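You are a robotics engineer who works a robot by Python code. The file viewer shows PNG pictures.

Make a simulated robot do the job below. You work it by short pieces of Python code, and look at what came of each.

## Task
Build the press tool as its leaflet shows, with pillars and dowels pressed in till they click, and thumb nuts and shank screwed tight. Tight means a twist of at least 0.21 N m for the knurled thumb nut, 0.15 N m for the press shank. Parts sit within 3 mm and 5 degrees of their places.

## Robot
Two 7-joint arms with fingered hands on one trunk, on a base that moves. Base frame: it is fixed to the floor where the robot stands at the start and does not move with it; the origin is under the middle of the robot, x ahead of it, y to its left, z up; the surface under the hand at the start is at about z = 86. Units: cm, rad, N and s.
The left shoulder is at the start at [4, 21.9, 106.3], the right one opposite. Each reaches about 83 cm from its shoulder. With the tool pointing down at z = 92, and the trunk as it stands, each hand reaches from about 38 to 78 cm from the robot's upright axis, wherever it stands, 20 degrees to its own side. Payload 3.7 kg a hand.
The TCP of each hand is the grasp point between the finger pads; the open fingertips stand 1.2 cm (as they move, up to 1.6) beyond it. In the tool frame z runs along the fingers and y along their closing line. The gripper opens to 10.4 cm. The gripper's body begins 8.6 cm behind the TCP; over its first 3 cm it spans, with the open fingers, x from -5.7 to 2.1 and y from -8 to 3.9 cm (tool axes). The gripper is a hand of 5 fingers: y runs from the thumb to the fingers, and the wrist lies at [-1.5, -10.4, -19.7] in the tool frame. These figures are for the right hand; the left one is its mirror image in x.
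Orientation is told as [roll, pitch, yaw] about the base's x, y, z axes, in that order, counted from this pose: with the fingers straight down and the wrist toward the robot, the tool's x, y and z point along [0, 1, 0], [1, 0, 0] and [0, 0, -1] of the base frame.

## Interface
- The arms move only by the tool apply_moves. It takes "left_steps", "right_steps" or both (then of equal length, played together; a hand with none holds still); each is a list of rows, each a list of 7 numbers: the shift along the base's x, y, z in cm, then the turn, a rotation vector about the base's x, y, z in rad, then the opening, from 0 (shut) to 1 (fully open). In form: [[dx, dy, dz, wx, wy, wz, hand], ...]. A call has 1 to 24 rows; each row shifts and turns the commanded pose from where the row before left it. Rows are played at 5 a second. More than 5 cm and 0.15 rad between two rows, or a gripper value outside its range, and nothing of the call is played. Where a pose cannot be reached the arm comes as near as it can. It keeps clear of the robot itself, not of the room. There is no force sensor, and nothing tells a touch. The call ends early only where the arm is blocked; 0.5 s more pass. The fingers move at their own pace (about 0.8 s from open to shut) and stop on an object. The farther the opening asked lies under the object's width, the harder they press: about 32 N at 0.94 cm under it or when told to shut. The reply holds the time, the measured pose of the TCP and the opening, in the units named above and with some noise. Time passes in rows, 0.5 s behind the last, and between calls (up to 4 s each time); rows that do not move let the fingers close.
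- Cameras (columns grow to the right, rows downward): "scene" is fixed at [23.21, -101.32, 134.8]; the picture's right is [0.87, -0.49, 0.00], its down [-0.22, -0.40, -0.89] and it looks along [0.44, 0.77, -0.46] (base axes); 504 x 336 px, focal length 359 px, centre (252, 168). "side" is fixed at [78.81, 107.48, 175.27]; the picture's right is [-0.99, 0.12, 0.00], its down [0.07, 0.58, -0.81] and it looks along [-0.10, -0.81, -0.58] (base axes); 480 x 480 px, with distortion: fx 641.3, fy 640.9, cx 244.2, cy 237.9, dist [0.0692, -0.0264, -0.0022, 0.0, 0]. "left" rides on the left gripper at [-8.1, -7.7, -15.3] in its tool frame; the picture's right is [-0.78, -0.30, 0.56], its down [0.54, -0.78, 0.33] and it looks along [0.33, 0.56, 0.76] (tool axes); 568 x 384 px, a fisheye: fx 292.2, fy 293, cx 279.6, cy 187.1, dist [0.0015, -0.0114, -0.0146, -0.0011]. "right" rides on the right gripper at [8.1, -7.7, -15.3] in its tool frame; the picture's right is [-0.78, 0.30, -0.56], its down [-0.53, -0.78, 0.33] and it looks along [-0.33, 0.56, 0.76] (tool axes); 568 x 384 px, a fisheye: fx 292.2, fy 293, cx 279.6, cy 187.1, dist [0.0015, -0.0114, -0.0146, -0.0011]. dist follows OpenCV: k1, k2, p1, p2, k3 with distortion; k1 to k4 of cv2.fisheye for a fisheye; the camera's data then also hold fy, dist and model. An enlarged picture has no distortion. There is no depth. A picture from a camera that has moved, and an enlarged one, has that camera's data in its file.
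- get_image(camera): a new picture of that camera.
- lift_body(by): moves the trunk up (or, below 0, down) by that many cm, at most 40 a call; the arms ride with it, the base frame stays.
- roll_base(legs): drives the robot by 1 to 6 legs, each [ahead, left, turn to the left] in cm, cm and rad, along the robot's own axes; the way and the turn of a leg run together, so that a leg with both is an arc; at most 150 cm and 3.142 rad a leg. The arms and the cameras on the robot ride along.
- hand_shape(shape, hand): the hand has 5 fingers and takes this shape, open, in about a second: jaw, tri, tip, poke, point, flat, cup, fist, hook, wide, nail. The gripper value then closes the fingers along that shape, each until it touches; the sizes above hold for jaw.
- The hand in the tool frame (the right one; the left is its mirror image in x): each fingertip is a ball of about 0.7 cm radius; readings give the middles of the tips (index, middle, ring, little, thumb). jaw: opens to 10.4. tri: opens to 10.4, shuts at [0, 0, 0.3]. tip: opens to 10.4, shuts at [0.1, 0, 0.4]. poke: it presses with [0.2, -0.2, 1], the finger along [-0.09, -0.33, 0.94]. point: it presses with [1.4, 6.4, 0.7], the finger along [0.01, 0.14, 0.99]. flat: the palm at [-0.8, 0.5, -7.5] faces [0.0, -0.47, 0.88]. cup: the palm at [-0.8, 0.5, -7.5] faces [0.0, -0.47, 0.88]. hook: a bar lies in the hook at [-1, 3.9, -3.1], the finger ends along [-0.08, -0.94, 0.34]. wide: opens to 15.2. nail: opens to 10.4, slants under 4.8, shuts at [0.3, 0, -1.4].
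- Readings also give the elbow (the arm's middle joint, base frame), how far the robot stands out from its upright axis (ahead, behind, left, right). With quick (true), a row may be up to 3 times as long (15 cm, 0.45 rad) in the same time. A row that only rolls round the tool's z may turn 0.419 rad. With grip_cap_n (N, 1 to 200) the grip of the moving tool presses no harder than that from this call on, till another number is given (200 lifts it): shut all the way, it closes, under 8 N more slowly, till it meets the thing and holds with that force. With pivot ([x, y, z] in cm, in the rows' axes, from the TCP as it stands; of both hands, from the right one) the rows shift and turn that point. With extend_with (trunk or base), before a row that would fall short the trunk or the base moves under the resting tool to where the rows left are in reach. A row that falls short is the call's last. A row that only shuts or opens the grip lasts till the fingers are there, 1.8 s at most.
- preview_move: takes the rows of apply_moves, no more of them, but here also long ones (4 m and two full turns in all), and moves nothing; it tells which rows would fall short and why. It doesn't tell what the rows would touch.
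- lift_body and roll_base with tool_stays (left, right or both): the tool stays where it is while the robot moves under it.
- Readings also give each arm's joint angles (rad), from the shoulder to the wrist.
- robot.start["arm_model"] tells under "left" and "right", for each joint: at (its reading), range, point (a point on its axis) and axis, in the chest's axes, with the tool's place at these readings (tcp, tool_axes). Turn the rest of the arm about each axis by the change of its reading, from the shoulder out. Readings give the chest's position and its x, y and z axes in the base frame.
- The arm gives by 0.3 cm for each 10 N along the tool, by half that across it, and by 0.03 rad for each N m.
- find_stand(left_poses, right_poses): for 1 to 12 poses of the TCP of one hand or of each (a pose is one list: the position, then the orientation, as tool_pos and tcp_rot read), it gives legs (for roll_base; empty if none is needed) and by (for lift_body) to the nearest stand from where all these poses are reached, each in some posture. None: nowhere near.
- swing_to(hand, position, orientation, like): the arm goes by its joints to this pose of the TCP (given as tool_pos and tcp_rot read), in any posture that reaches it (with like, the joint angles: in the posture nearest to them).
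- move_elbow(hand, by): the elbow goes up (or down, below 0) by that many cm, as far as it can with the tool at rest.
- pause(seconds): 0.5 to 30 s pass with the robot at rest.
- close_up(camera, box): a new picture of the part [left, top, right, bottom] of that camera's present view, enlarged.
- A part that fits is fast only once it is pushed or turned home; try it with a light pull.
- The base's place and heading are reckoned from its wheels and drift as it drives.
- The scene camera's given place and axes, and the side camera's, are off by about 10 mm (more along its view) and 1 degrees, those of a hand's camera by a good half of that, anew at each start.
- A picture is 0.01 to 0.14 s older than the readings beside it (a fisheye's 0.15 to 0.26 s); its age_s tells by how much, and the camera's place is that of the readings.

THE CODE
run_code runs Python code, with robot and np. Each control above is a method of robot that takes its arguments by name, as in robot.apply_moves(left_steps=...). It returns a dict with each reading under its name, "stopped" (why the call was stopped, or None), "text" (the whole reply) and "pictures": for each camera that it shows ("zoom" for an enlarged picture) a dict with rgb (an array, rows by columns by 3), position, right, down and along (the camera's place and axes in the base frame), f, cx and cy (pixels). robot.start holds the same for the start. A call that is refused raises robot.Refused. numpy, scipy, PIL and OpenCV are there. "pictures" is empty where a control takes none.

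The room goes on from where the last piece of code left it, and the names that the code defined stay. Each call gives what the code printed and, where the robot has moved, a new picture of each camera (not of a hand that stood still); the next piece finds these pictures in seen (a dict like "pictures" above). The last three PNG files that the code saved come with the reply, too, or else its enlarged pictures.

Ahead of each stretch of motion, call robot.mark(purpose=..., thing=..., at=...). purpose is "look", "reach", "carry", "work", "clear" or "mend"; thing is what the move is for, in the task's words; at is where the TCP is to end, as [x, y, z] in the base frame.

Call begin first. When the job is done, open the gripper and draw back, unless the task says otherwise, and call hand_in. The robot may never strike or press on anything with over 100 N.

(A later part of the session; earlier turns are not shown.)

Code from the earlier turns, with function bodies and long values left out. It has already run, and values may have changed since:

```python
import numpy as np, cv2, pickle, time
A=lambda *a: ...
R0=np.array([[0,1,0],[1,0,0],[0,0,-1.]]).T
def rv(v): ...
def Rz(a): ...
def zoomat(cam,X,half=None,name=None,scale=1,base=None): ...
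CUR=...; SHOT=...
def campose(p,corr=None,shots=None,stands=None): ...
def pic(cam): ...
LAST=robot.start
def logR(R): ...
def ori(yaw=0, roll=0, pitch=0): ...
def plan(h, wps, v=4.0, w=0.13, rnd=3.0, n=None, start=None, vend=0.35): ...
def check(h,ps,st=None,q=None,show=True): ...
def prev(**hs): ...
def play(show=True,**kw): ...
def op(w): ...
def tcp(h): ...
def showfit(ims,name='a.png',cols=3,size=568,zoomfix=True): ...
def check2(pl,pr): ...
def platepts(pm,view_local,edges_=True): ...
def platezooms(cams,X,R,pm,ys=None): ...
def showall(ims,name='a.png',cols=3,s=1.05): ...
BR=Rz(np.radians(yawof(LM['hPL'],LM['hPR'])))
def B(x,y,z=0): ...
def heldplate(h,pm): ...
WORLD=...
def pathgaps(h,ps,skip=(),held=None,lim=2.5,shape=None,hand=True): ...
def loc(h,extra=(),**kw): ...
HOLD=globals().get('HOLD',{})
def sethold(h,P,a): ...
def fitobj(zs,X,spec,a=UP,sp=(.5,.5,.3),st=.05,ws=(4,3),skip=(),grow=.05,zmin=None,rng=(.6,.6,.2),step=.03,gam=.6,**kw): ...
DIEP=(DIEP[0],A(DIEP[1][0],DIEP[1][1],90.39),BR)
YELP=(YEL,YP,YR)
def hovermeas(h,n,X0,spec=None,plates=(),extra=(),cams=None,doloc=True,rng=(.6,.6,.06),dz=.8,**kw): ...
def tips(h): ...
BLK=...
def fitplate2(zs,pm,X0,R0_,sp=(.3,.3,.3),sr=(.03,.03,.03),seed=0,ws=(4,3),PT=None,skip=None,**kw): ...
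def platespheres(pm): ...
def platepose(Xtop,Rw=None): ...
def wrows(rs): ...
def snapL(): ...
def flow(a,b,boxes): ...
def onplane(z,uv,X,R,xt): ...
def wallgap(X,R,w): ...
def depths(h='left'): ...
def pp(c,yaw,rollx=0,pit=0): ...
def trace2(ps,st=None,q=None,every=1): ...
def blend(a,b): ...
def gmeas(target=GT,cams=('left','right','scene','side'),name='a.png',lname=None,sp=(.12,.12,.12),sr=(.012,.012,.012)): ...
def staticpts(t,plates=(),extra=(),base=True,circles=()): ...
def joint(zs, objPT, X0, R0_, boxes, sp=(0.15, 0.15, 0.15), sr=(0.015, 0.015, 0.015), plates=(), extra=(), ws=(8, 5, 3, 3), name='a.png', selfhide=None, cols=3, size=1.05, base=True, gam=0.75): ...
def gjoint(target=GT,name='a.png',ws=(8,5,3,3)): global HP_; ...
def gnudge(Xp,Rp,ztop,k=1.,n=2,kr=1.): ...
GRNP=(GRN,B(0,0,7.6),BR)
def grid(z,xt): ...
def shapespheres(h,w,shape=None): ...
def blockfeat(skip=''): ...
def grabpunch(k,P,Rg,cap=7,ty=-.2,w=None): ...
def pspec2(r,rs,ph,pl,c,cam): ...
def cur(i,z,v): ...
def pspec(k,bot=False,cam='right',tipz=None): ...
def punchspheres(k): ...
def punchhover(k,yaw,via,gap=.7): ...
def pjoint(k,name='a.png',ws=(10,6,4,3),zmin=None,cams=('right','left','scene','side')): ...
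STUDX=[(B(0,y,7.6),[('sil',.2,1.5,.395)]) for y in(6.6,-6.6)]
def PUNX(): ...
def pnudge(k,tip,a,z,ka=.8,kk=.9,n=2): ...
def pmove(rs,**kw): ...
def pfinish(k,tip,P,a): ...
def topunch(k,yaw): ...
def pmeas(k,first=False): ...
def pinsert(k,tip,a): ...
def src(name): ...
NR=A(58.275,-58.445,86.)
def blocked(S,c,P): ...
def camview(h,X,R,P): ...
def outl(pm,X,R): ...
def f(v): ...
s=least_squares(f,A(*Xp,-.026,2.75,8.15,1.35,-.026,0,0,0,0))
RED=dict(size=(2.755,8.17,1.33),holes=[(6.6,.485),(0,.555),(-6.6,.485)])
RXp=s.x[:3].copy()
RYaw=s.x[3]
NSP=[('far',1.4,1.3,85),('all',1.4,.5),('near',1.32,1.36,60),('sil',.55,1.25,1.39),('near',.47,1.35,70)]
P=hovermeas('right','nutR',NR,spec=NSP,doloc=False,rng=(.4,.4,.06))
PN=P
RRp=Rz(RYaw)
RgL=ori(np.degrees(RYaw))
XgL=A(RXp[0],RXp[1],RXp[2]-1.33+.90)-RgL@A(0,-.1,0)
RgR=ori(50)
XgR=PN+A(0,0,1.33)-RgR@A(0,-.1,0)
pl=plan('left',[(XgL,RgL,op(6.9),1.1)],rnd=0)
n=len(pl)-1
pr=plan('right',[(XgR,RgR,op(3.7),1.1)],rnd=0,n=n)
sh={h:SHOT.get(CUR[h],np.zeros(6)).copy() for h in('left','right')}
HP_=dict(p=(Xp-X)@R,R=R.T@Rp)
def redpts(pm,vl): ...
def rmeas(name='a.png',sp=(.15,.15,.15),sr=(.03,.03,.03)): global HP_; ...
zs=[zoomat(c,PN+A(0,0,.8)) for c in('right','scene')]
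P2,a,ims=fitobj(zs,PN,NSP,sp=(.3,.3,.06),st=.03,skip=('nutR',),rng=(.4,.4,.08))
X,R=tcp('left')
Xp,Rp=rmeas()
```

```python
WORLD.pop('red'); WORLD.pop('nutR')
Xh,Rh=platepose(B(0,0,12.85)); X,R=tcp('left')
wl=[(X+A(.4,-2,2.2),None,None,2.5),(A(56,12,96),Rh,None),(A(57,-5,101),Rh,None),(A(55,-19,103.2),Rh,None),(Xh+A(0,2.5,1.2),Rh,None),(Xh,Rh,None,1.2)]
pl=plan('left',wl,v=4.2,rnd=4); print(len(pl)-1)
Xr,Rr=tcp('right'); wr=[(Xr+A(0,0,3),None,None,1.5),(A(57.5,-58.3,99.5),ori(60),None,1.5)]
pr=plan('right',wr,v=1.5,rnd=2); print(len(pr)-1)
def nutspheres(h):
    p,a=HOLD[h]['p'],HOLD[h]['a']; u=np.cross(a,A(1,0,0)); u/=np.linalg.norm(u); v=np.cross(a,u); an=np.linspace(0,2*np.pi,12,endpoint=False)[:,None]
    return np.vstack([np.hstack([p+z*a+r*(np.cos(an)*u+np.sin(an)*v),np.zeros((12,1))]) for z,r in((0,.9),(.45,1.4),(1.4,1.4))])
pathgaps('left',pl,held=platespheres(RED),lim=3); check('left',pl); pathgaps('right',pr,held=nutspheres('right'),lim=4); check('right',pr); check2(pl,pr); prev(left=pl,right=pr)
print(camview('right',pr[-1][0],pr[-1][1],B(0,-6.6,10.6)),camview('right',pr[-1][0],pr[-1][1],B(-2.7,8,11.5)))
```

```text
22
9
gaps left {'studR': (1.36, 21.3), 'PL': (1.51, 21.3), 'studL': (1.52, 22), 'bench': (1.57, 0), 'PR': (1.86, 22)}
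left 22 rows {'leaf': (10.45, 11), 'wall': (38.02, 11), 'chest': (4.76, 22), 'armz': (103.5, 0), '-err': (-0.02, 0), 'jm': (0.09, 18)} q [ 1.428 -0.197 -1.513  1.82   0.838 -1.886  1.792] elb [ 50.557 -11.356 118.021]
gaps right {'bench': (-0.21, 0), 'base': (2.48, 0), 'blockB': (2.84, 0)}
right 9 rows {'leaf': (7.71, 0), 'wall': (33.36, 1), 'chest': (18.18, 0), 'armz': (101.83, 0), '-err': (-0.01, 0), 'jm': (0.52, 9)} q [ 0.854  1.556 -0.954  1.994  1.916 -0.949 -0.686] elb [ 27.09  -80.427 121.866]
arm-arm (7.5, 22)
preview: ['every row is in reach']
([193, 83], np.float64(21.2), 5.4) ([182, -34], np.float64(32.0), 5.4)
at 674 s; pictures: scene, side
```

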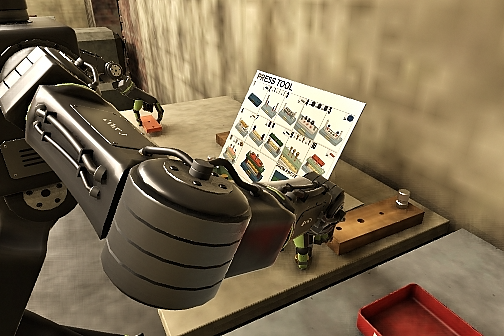

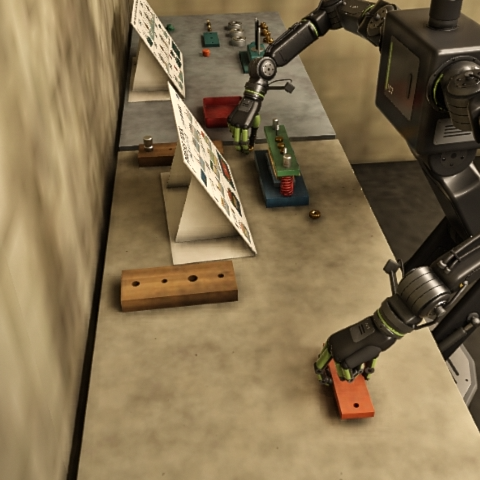

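```python
play(left=pl,right=pr,show=False)
for h,ps in(('left',pl),('right',pr)): print(h,tcp(h)[0],'want',ps[-1][0],LAST[h+'_joint angles'],LAST[h+'_fingertips'])
Xp,Rp=heldplate('left',RED)
loc('left',plates=[DIEP,YELP,GRNP],boxes=[(Xp,Rp,RED['size'])],name='b.png'); loc('right',plates=[DIEP,YELP,GRNP],boxes=[(Xp,Rp,RED['size'])],name='c.png')
Xp,Rp=rmeas()
print('ends',[((Xp+Rp@A(0,y,-1.33))-B(0,0,10.6))@BR-A(0,y,0) for y in(6.6,-6.6)])
```

```text
left [ 51.854 -40.817 101.469] want [ 52.135 -40.626 101.407] [1.602, -0.173, -1.621, 1.866, 0.991, -1.747, 1.922] [[-0.86, 3.07, 0.34], [0.86, 2.99, 0.45], [2.51, -0.38, -6.43], [3.69, -0.62, -7.13], [0.02, -3.34, 0.31]]
right [ 57.354 -58.678  99.424] want [ 57.5 -58.3  99.5] [0.84, 1.564, -0.932, 2.014, 1.908, -0.949, -0.665] [[0.77, 1.5, 0.42], [-0.89, 1.52, 0.45], [-2.44, -0.35, -6.44], [-3.69, -0.61, -6.97], [-0.05, -2.13, 0.22]]
located left d [ 0.123  0.364 -0.132] [-0.004 -0.009 -0.001] good 191/238 tcp [ 51.975 -40.452 101.338]
located right d [-0.122  0.079  0.243] [-0.002 -0.008 -0.002] good 220/260 tcp [ 57.232 -58.6    99.667]
fit [ 0.039  0.004 -0.055 -0.015  0.003  0.021] ['left 57/57', 'left 38/50', 'left 12/20']
plate [ 51.727 -40.443 101.5  ] [-0.022 -0.006 -0.007] held [ 0.006 -0.248 -0.161] [-0.023 -0.01   0.007] depth [-0.553 -0.622 -0.441]
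ends [array([-0.212,  0.148,  0.65 ]), array([-0.026,  0.152,  0.939])]
at 680 s; pictures: scene, right, left, side, b.png, c.png, a.png
```

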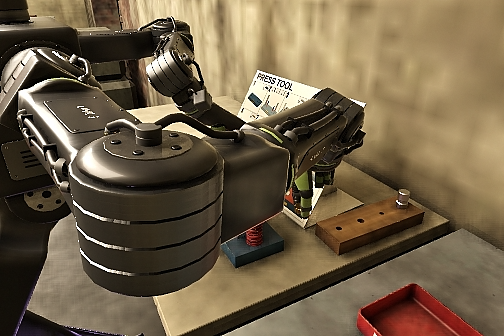

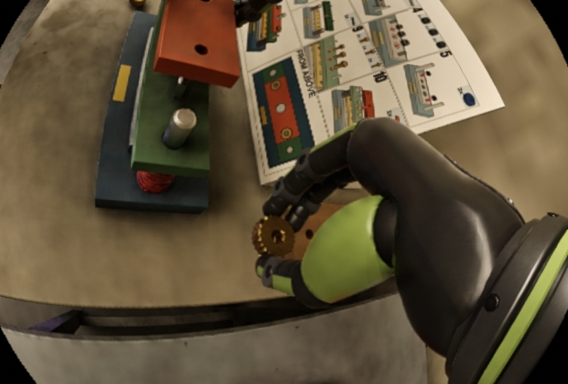

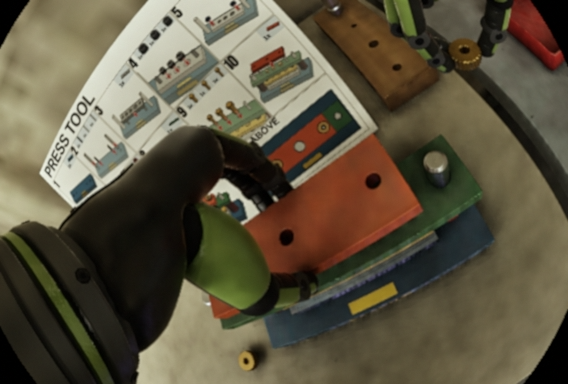

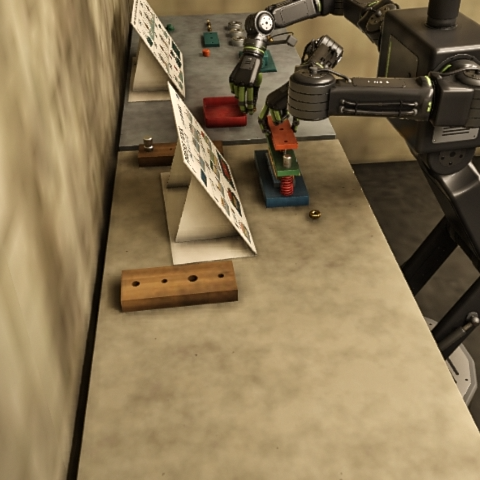

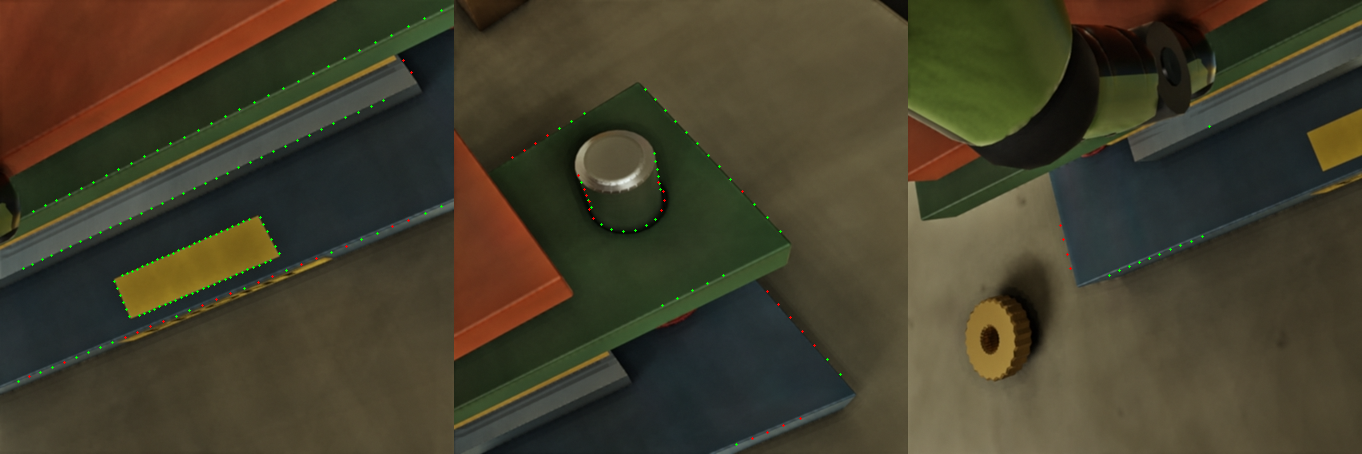

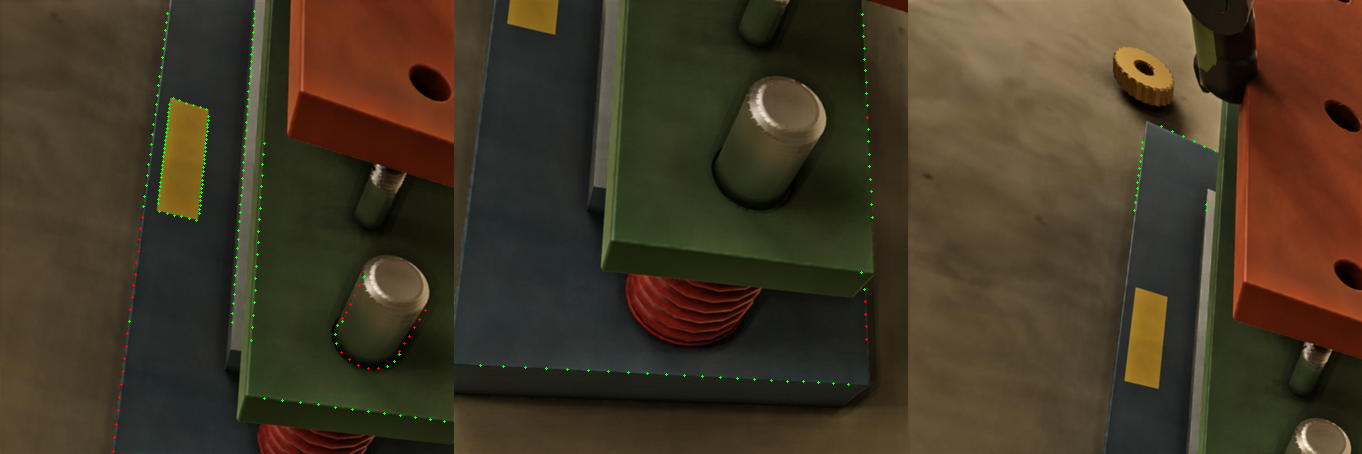

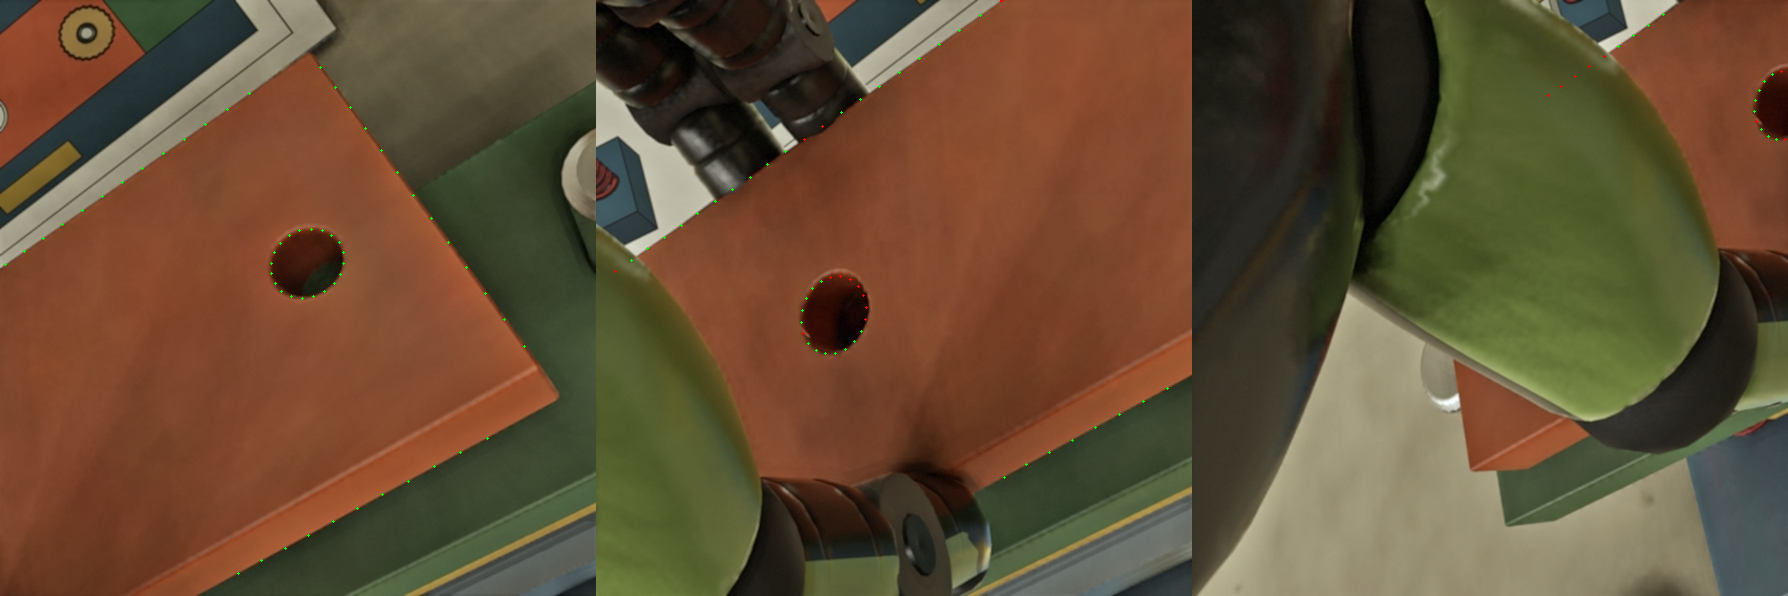

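```python
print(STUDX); print(src('staticpts'))
def rjoint(name='a.png',ws=(8,5,3,3),sp=(.15,.15,.15),sr=(.02,.02,.02)):
    global HP_
    Xp,Rp=heldplate('left',RED); bL=pic('left'); bR=pic('right')
    zs=[zoomat('left',Xp+Rp@A(0,-8,0),62,base=bL),zoomat('left',Xp+Rp@A(-1,-1,0),62,base=bL),zoomat('left',B(-4,-2,1),62,base=bL),zoomat('left',B(-2,8,7),50,base=bL),
        zoomat('right',B(0,-7,9.5),55,base=bR),zoomat('right',B(-2,-10,4),62,base=bR),zoomat('side',B(0,7,9.5),26),zoomat('side',B(0,10,3),32)]
    Xp,Rp=joint(zs,lambda z:redpts(RED,(campose(z)[1]-Xp)@Rp),Xp,Rp,[(Xp,Rp,RED['size'])],sp=sp,sr=sr,plates=[DIEP,YELP,GRNP],extra=STUDX+PUNX(),name=name,ws=ws,cols=4,size=.82)
    X,R=tcp('left'); HP_=dict(p=(Xp-X)@R,R=R.T@Rp); print('held',HP_['p'],logR(R0@HP_['R']),'rot',logR(BR.T@Rp),'ends',[((Xp+Rp@A(0,y,-1.33))-B(0,0,10.6))@BR-A(0,y,0) for y in(6.6,-6.6)],'depth',depths()[:,2]); return Xp,Rp
rjoint(name=None); Xp,Rp=rjoint(ws=(4,3))
```

```text
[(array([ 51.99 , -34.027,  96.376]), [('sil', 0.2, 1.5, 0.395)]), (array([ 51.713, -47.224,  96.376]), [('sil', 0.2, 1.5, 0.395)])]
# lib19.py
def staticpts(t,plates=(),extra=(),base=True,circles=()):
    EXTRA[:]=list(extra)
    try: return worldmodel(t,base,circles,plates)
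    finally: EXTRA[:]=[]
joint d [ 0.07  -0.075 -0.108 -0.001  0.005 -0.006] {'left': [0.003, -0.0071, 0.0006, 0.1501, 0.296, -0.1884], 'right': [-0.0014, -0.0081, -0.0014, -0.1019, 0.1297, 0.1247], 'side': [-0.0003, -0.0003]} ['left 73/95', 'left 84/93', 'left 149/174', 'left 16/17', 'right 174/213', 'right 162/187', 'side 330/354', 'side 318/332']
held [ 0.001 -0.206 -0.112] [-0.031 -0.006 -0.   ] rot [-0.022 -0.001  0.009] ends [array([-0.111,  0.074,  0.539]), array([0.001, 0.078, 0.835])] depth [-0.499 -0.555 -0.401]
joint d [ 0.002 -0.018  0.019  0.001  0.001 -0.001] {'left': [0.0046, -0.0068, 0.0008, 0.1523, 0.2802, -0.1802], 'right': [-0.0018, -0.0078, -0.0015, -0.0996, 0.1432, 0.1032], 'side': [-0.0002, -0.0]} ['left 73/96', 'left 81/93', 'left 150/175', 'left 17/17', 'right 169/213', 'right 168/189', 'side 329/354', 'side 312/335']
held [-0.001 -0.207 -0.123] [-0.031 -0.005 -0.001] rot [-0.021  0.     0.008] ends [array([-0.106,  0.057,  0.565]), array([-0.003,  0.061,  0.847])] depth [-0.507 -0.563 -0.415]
at 680 s; pictures: a.png
```

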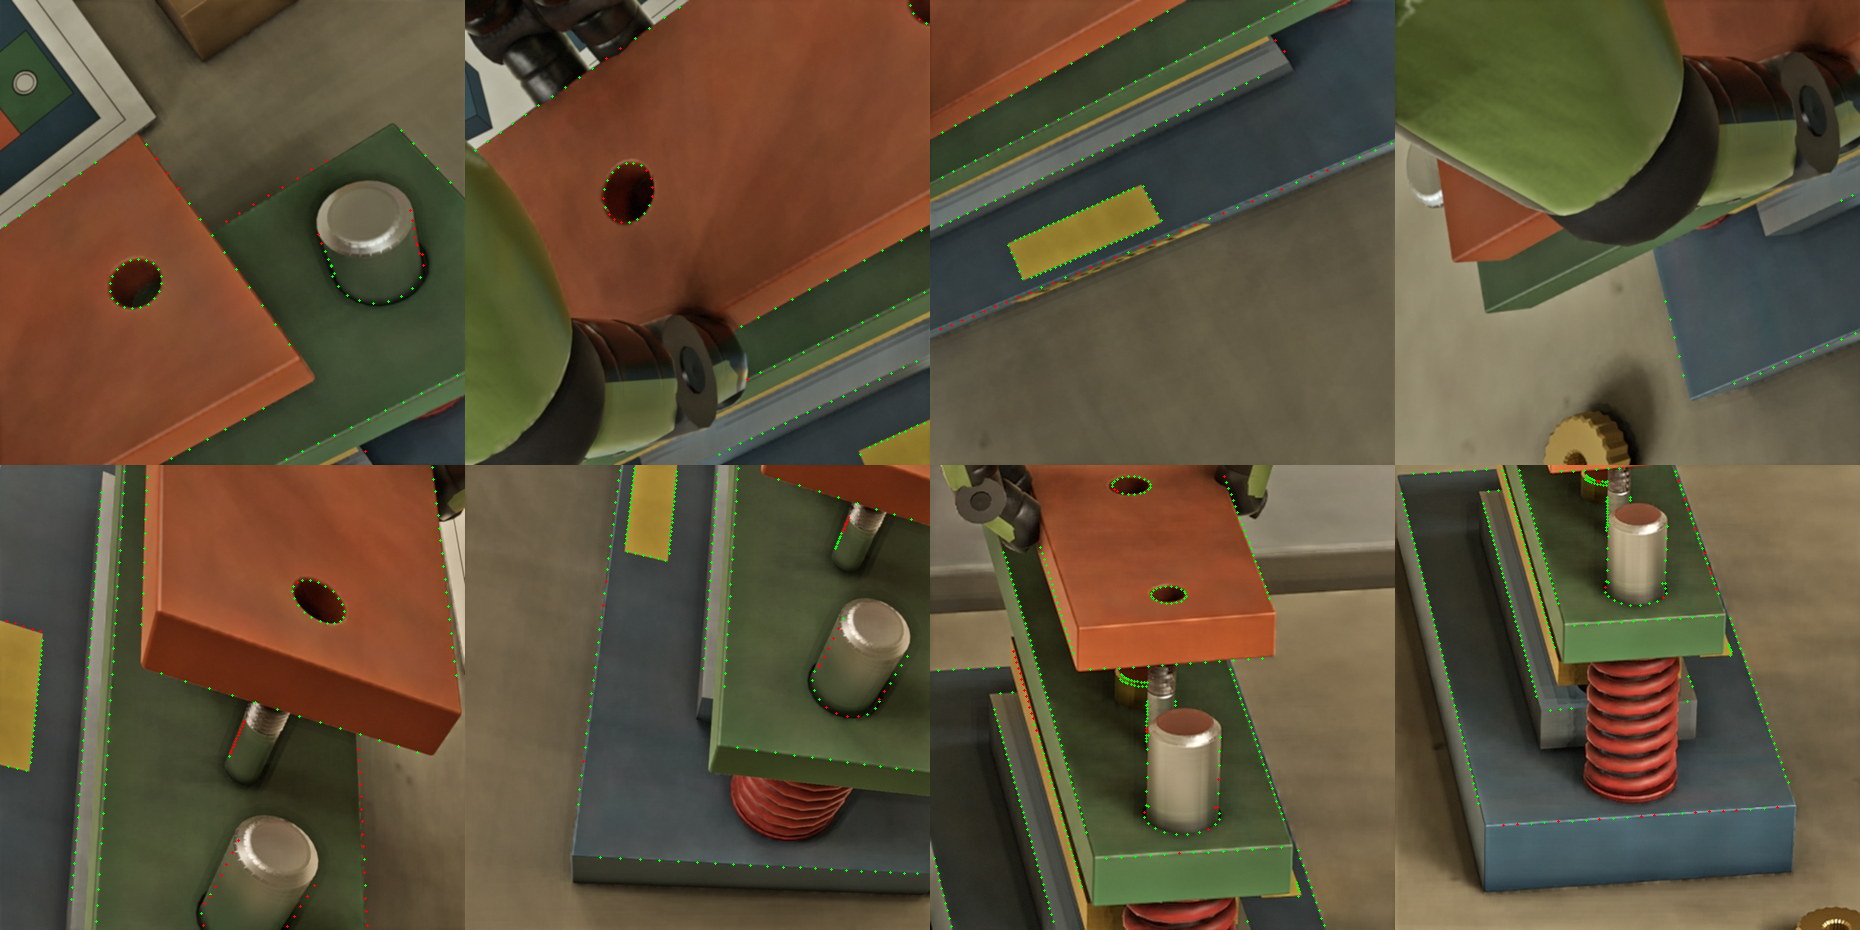

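```python
def rnudge(Xp,Rp,ztop,k=.9,n=2,kr=.9,off=(-.02,0)):
    X,R=tcp('left'); dR=rv(kr*logR(BR@Rp.T)); T=B(off[0],off[1],ztop); T[:2]=Xp[:2]+k*(T[:2]-Xp[:2]); sh=SHOT[CUR['left']].copy(); sr=SHOT[CUR['right']].copy()
    play(left=plan('left',[(T-dR@(Xp-X),dR@R,None,.5)],rnd=0,n=n),show=False); SHOT[CUR['left']]=sh; SHOT[CUR['right']]=sr
rnudge(Xp,Rp,10.6+1.33+.28)
rjoint(name=None); Xp,Rp=rjoint(ws=(4,3))
```

```text
joint d [ 0.086 -0.07   0.026 -0.001 -0.01   0.004] {'left': [0.0013, -0.0094, -0.0009, 0.2072, 0.119, -0.1068], 'right': [-0.0015, -0.0085, -0.0018, -0.1172, 0.0849, 0.2065], 'side': [-0.0002, -0.0003]} ['left 49/98', 'left 67/94', 'left 143/174', 'left 14/16', 'right 143/211', 'right 150/185', 'side 282/338', 'side 311/328']
held [ 0.088 -0.177 -0.074] [-0.029 -0.013  0.005] rot [-0.    -0.007  0.014] ends [array([-0.031,  0.15 ,  0.301]), array([0.149, 0.151, 0.302])] depth [-0.531 -0.522 -0.238]
joint d [-0.013 -0.038  0.024  0.001 -0.003  0.003] {'left': [0.0027, -0.0095, -0.0012, 0.2131, 0.1024, -0.119], 'right': [-0.0012, -0.0089, -0.0015, -0.1173, 0.085, 0.2051], 'side': [-0.0002, 0.0]} ['left 43/97', 'left 65/94', 'left 144/173', 'left 9/16', 'right 143/213', 'right 151/186', 'side 283/344', 'side 310/333']
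held [ 0.067 -0.196 -0.11 ] [-0.029 -0.016  0.009] rot [ 0.001 -0.01   0.017] ends [array([-0.062,  0.113,  0.334]), array([0.163, 0.115, 0.317])] depth [-0.577 -0.568 -0.266]
at 682 s; pictures: scene, left, side, a.png
```

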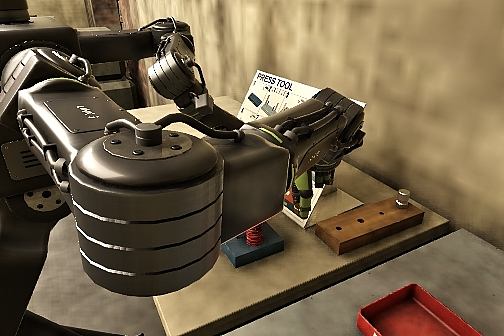

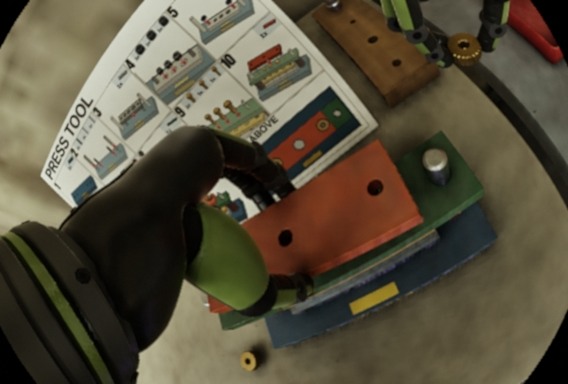

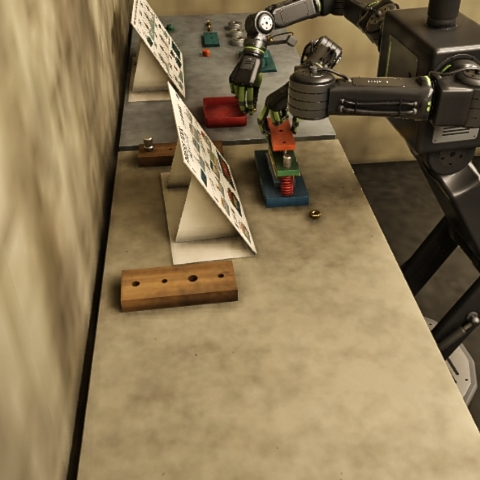

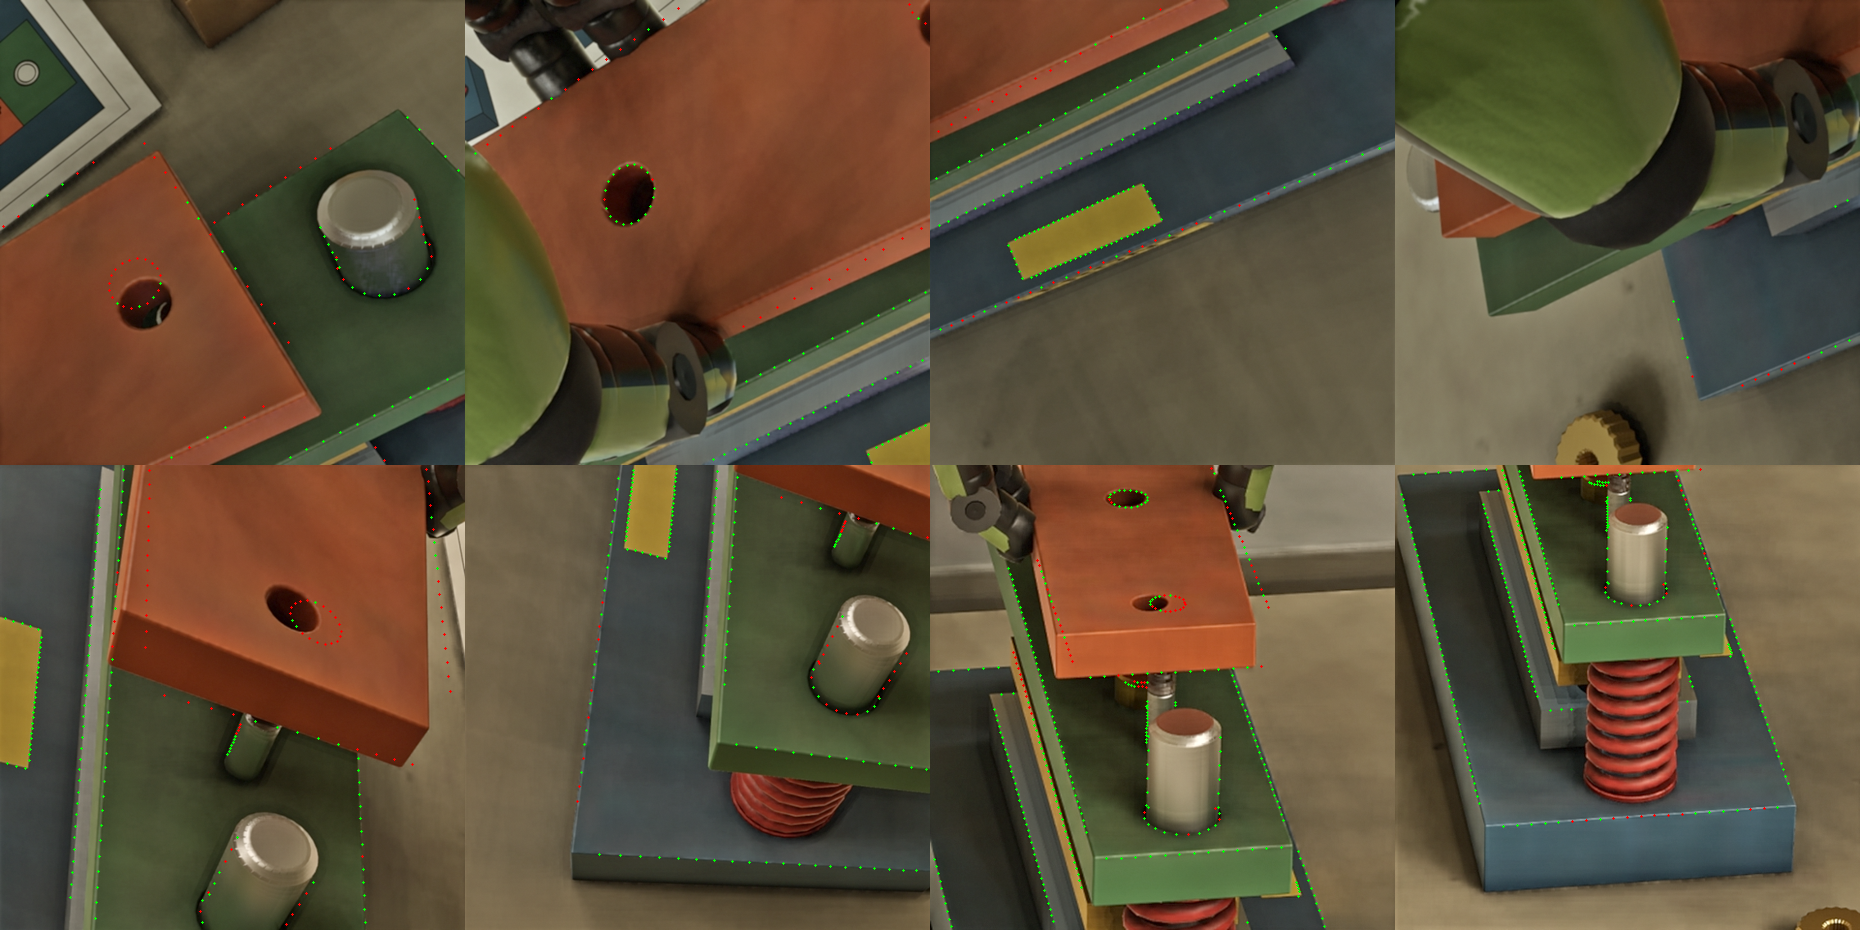

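```python
print(LAST['left_fingertips'],LAST['left_grip_width'])
rmeas(name=None,sr=(.03,.03,.07)); rjoint(name=None); Xp,Rp=rjoint(ws=(4,3))
```

```text
[[-0.86, 2.98, 0.39], [0.91, 3.1, 0.43], [2.51, -0.38, -6.43], [3.69, -0.62, -7.13], [0.25, -3.28, 0.21]] 4.01
fit [-0.058 -0.026  0.082  0.006  0.026 -0.069] ['left 41/57', 'left 43/52', 'left 13/21']
Traceback (most recent call last):
  File "code317", line 2, in <module>
    rmeas(name=None,sr=(.03,.03,.07)); rjoint(name=None); Xp,Rp=rjoint(ws=(4,3))
    ~~~~~^^^^^^^^^^^^^^^^^^^^^^^^^^^^
  File "code312", line 10, in rmeas
    Xp,Rp=heldplate('left',RED); zs=platezooms(('left',),Xp,Rp,RED,{'left':[-6,-1,6]}); Xp,Rp,ims=fitplate2(zs,RED,Xp,Rp,sp=sp,sr=sr,PT=redpts); showall(ims,name,cols=3)
                                                                                                                                                 ~~~~~~~^^^^^^^^^^^^^^^^^
ValueError: unknown file extension:
at 682 s; pictures: 3050_zoom.png, 3051_zoom.png, 3052_zoom.png
```

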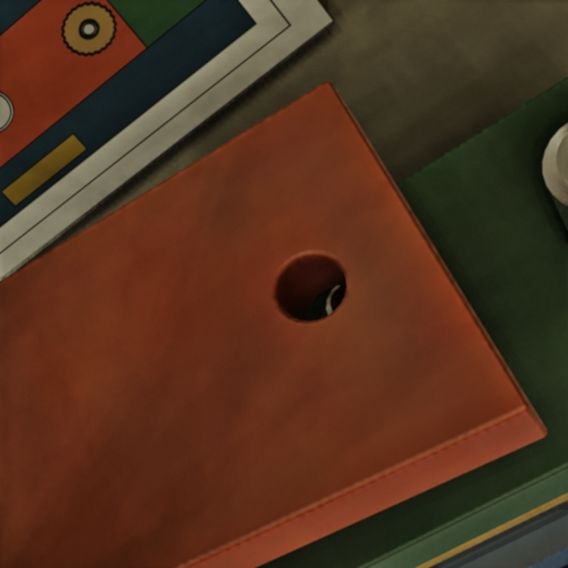

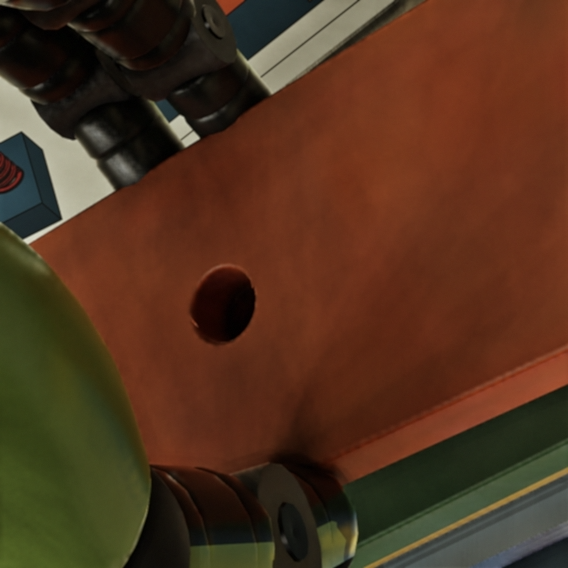

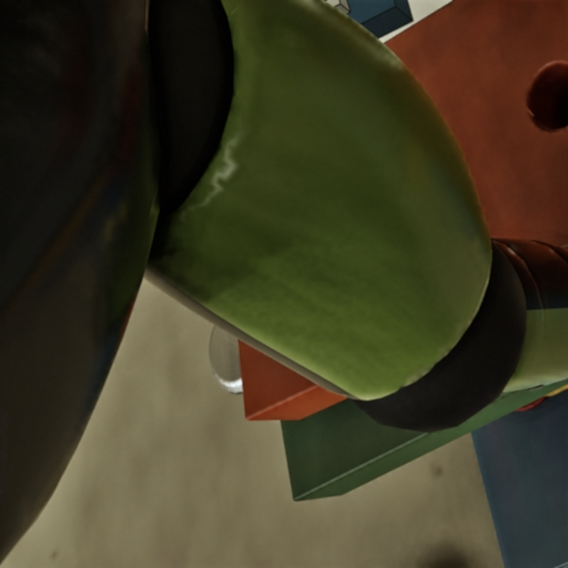

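```python
rmeas(name='b.png',sr=(.03,.03,.07)); rjoint(name=None); Xp,Rp=rjoint(ws=(4,3))
```

```text
fit [-0.058 -0.026  0.083  0.006  0.026 -0.069] ['left 42/57', 'left 44/52', 'left 13/21']
plate [ 51.833 -40.54  101.114] [ 0.007  0.016 -0.073] held [ 0.043 -0.255 -0.193] [-0.023  0.009 -0.06 ] depth [-0.573 -0.571 -0.428]
joint d [ 0.056  0.039 -0.109 -0.007 -0.003 -0.005] {'left': [0.0042, -0.0089, -0.0014, 0.2226, 0.0867, -0.1387], 'right': [-0.0026, -0.0073, -0.0019, -0.1023, 0.1405, 0.0941], 'side': [-0.0002, -0.0002]} ['left 75/101', 'left 81/90', 'left 154/173', 'left 11/16', 'right 156/192', 'right 159/186', 'side 323/349', 'side 316/336']
held [ 0.095 -0.208 -0.103] [-0.032  0.005 -0.065] rot [-0.001  0.013 -0.057] ends [array([0.393, 0.114, 0.292]), array([-0.356,  0.135,  0.307])] depth [-0.504 -0.487 -0.326]
joint d [ 0.001 -0.004  0.034  0.002  0.003 -0.001] {'left': [0.0044, -0.0086, -0.0016, 0.223, 0.0856, -0.1231], 'right': [-0.0018, -0.0074, -0.0021, -0.1081, 0.1221, 0.1228], 'side': [-0.0002, 0.0]} ['left 78/105', 'left 81/91', 'left 154/173', 'left 11/16', 'right 165/194', 'right 156/184', 'side 317/343', 'side 313/334']
held [ 0.093 -0.208 -0.121] [-0.03   0.007 -0.066] rot [ 0.001  0.015 -0.058] ends [array([0.396, 0.112, 0.338]), array([-0.363,  0.133,  0.329])] depth [-0.513 -0.499 -0.352]
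at 682 s; pictures: b.png, a.png
```

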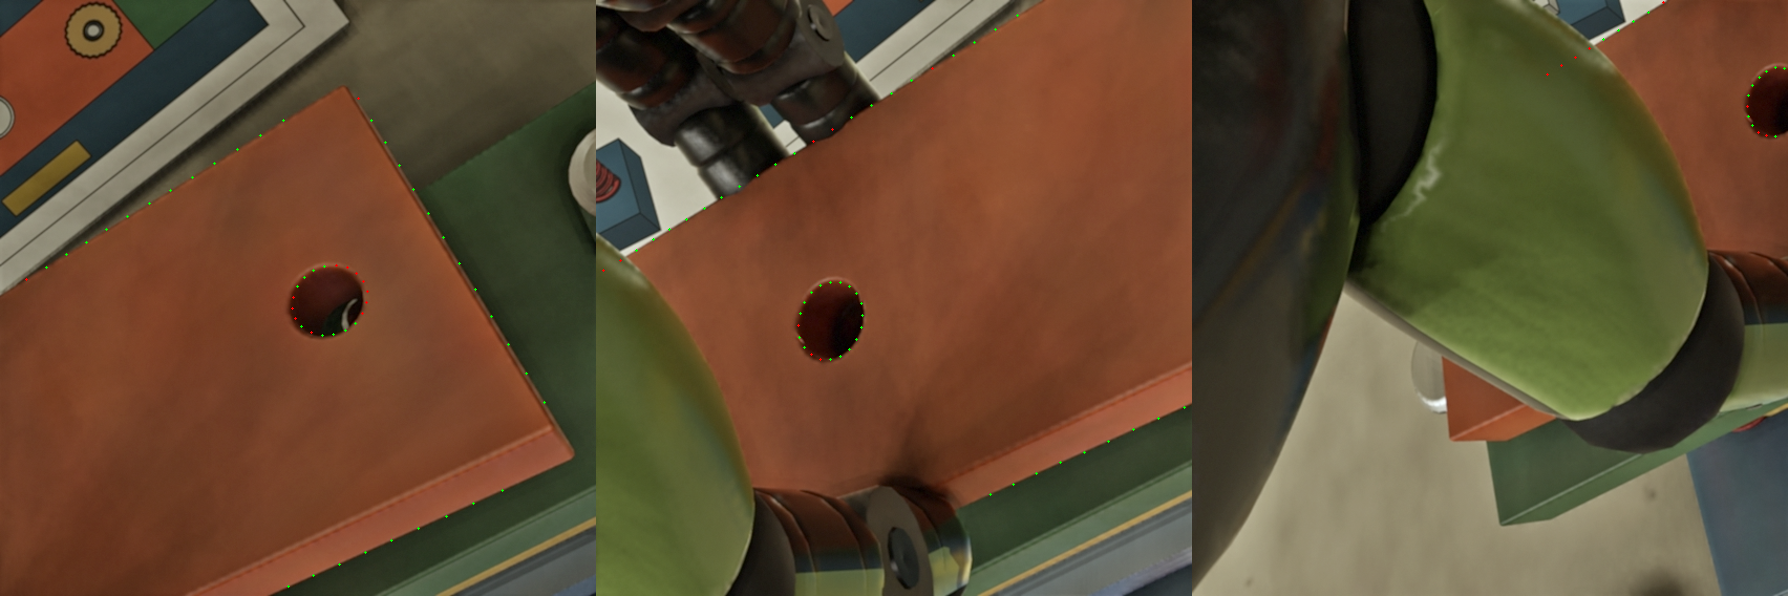

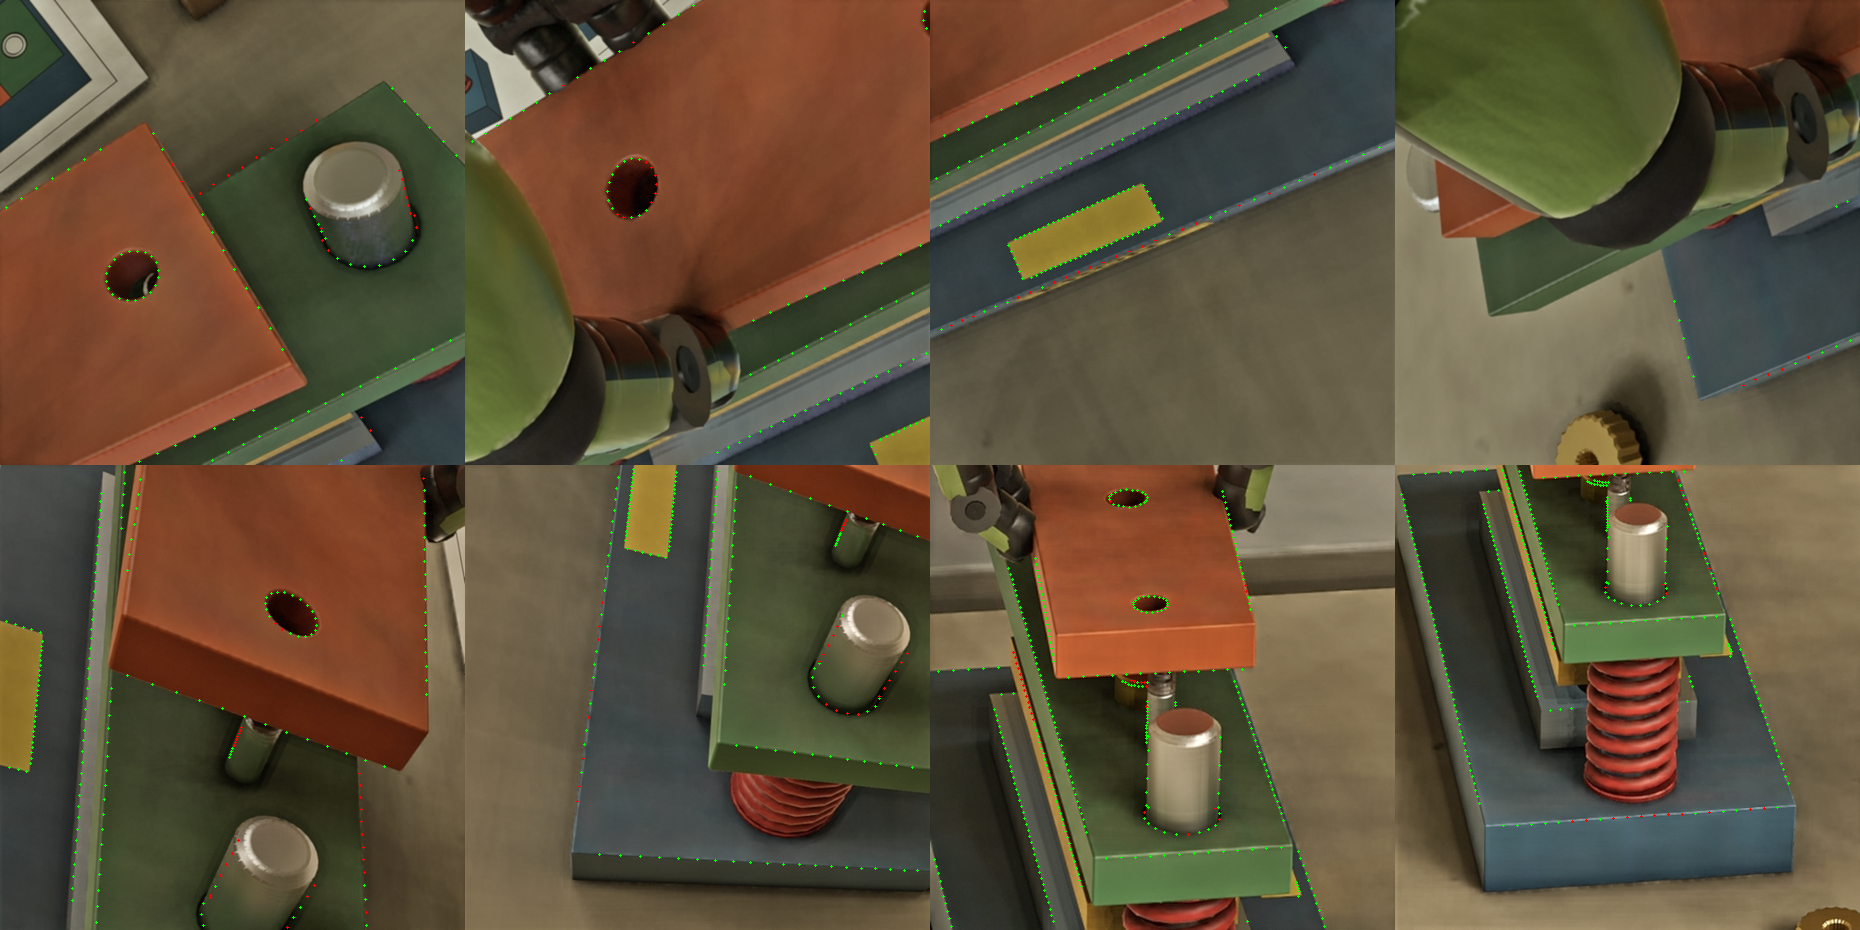

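```python
rnudge(Xp,Rp,10.6+1.33+.17,n=3,kr=.95,k=1.)
print(LAST['left_fingertips'],LAST['left_grip_width'])
rmeas(name='b.png',sr=(.02,.02,.06)); rjoint(name=None); Xp,Rp=rjoint(ws=(4,3))
```

```text
[[-0.86, 2.98, 0.39], [0.91, 3.1, 0.43], [2.51, -0.38, -6.43], [3.69, -0.62, -7.13], [0.09, -3.37, 0.28]] 4.03
fit [-0.058 -0.069  0.031 -0.001 -0.018  0.045] ['left 55/58', 'left 40/52', 'left 15/23']
plate [ 51.851 -40.752 100.75 ] [ 0.001 -0.019  0.021] held [ 0.027 -0.268 -0.154] [-0.031 -0.01  -0.02 ] depth [-0.602 -0.588 -0.403]
joint d [-0.008  0.02   0.069 -0.007  0.009 -0.005] {'left': [0.0047, -0.0082, -0.0014, 0.1885, 0.1145, -0.0372], 'right': [-0.0039, -0.0065, -0.002, -0.0929, 0.174, 0.0275], 'side': [-0.0003, -0.0003]} ['left 70/92', 'left 78/90', 'left 152/172', 'left 5/13', 'right 169/207', 'right 155/181', 'side 300/334', 'side 316/325']
held [ 0.017 -0.242 -0.138] [-0.038 -0.001 -0.026] rot [-0.006 -0.01   0.037] ends [array([-0.235, -0.12 ,  0.073]), array([ 0.249, -0.111,  0.155])] depth [-0.562 -0.535 -0.414]
joint d [-0.002 -0.011  0.033  0.003  0.002 -0.   ] {'left': [0.0053, -0.0078, -0.0017, 0.1913, 0.105, -0.0254], 'right': [-0.0034, -0.0066, -0.0021, -0.0953, 0.1685, 0.036], 'side': [-0.0002, 0.0]} ['left 70/94', 'left 79/92', 'left 154/173', 'left 6/13', 'right 168/205', 'right 153/181', 'side 293/335', 'side 307/326']
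held [ 0.016 -0.246 -0.159] [-0.036  0.001 -0.026] rot [-0.004 -0.008  0.037] ends [array([-0.238, -0.128,  0.122]), array([ 0.245, -0.119,  0.171])] depth [-0.577 -0.553 -0.439]
at 683 s; pictures: scene, left, side, b.png, a.png
```

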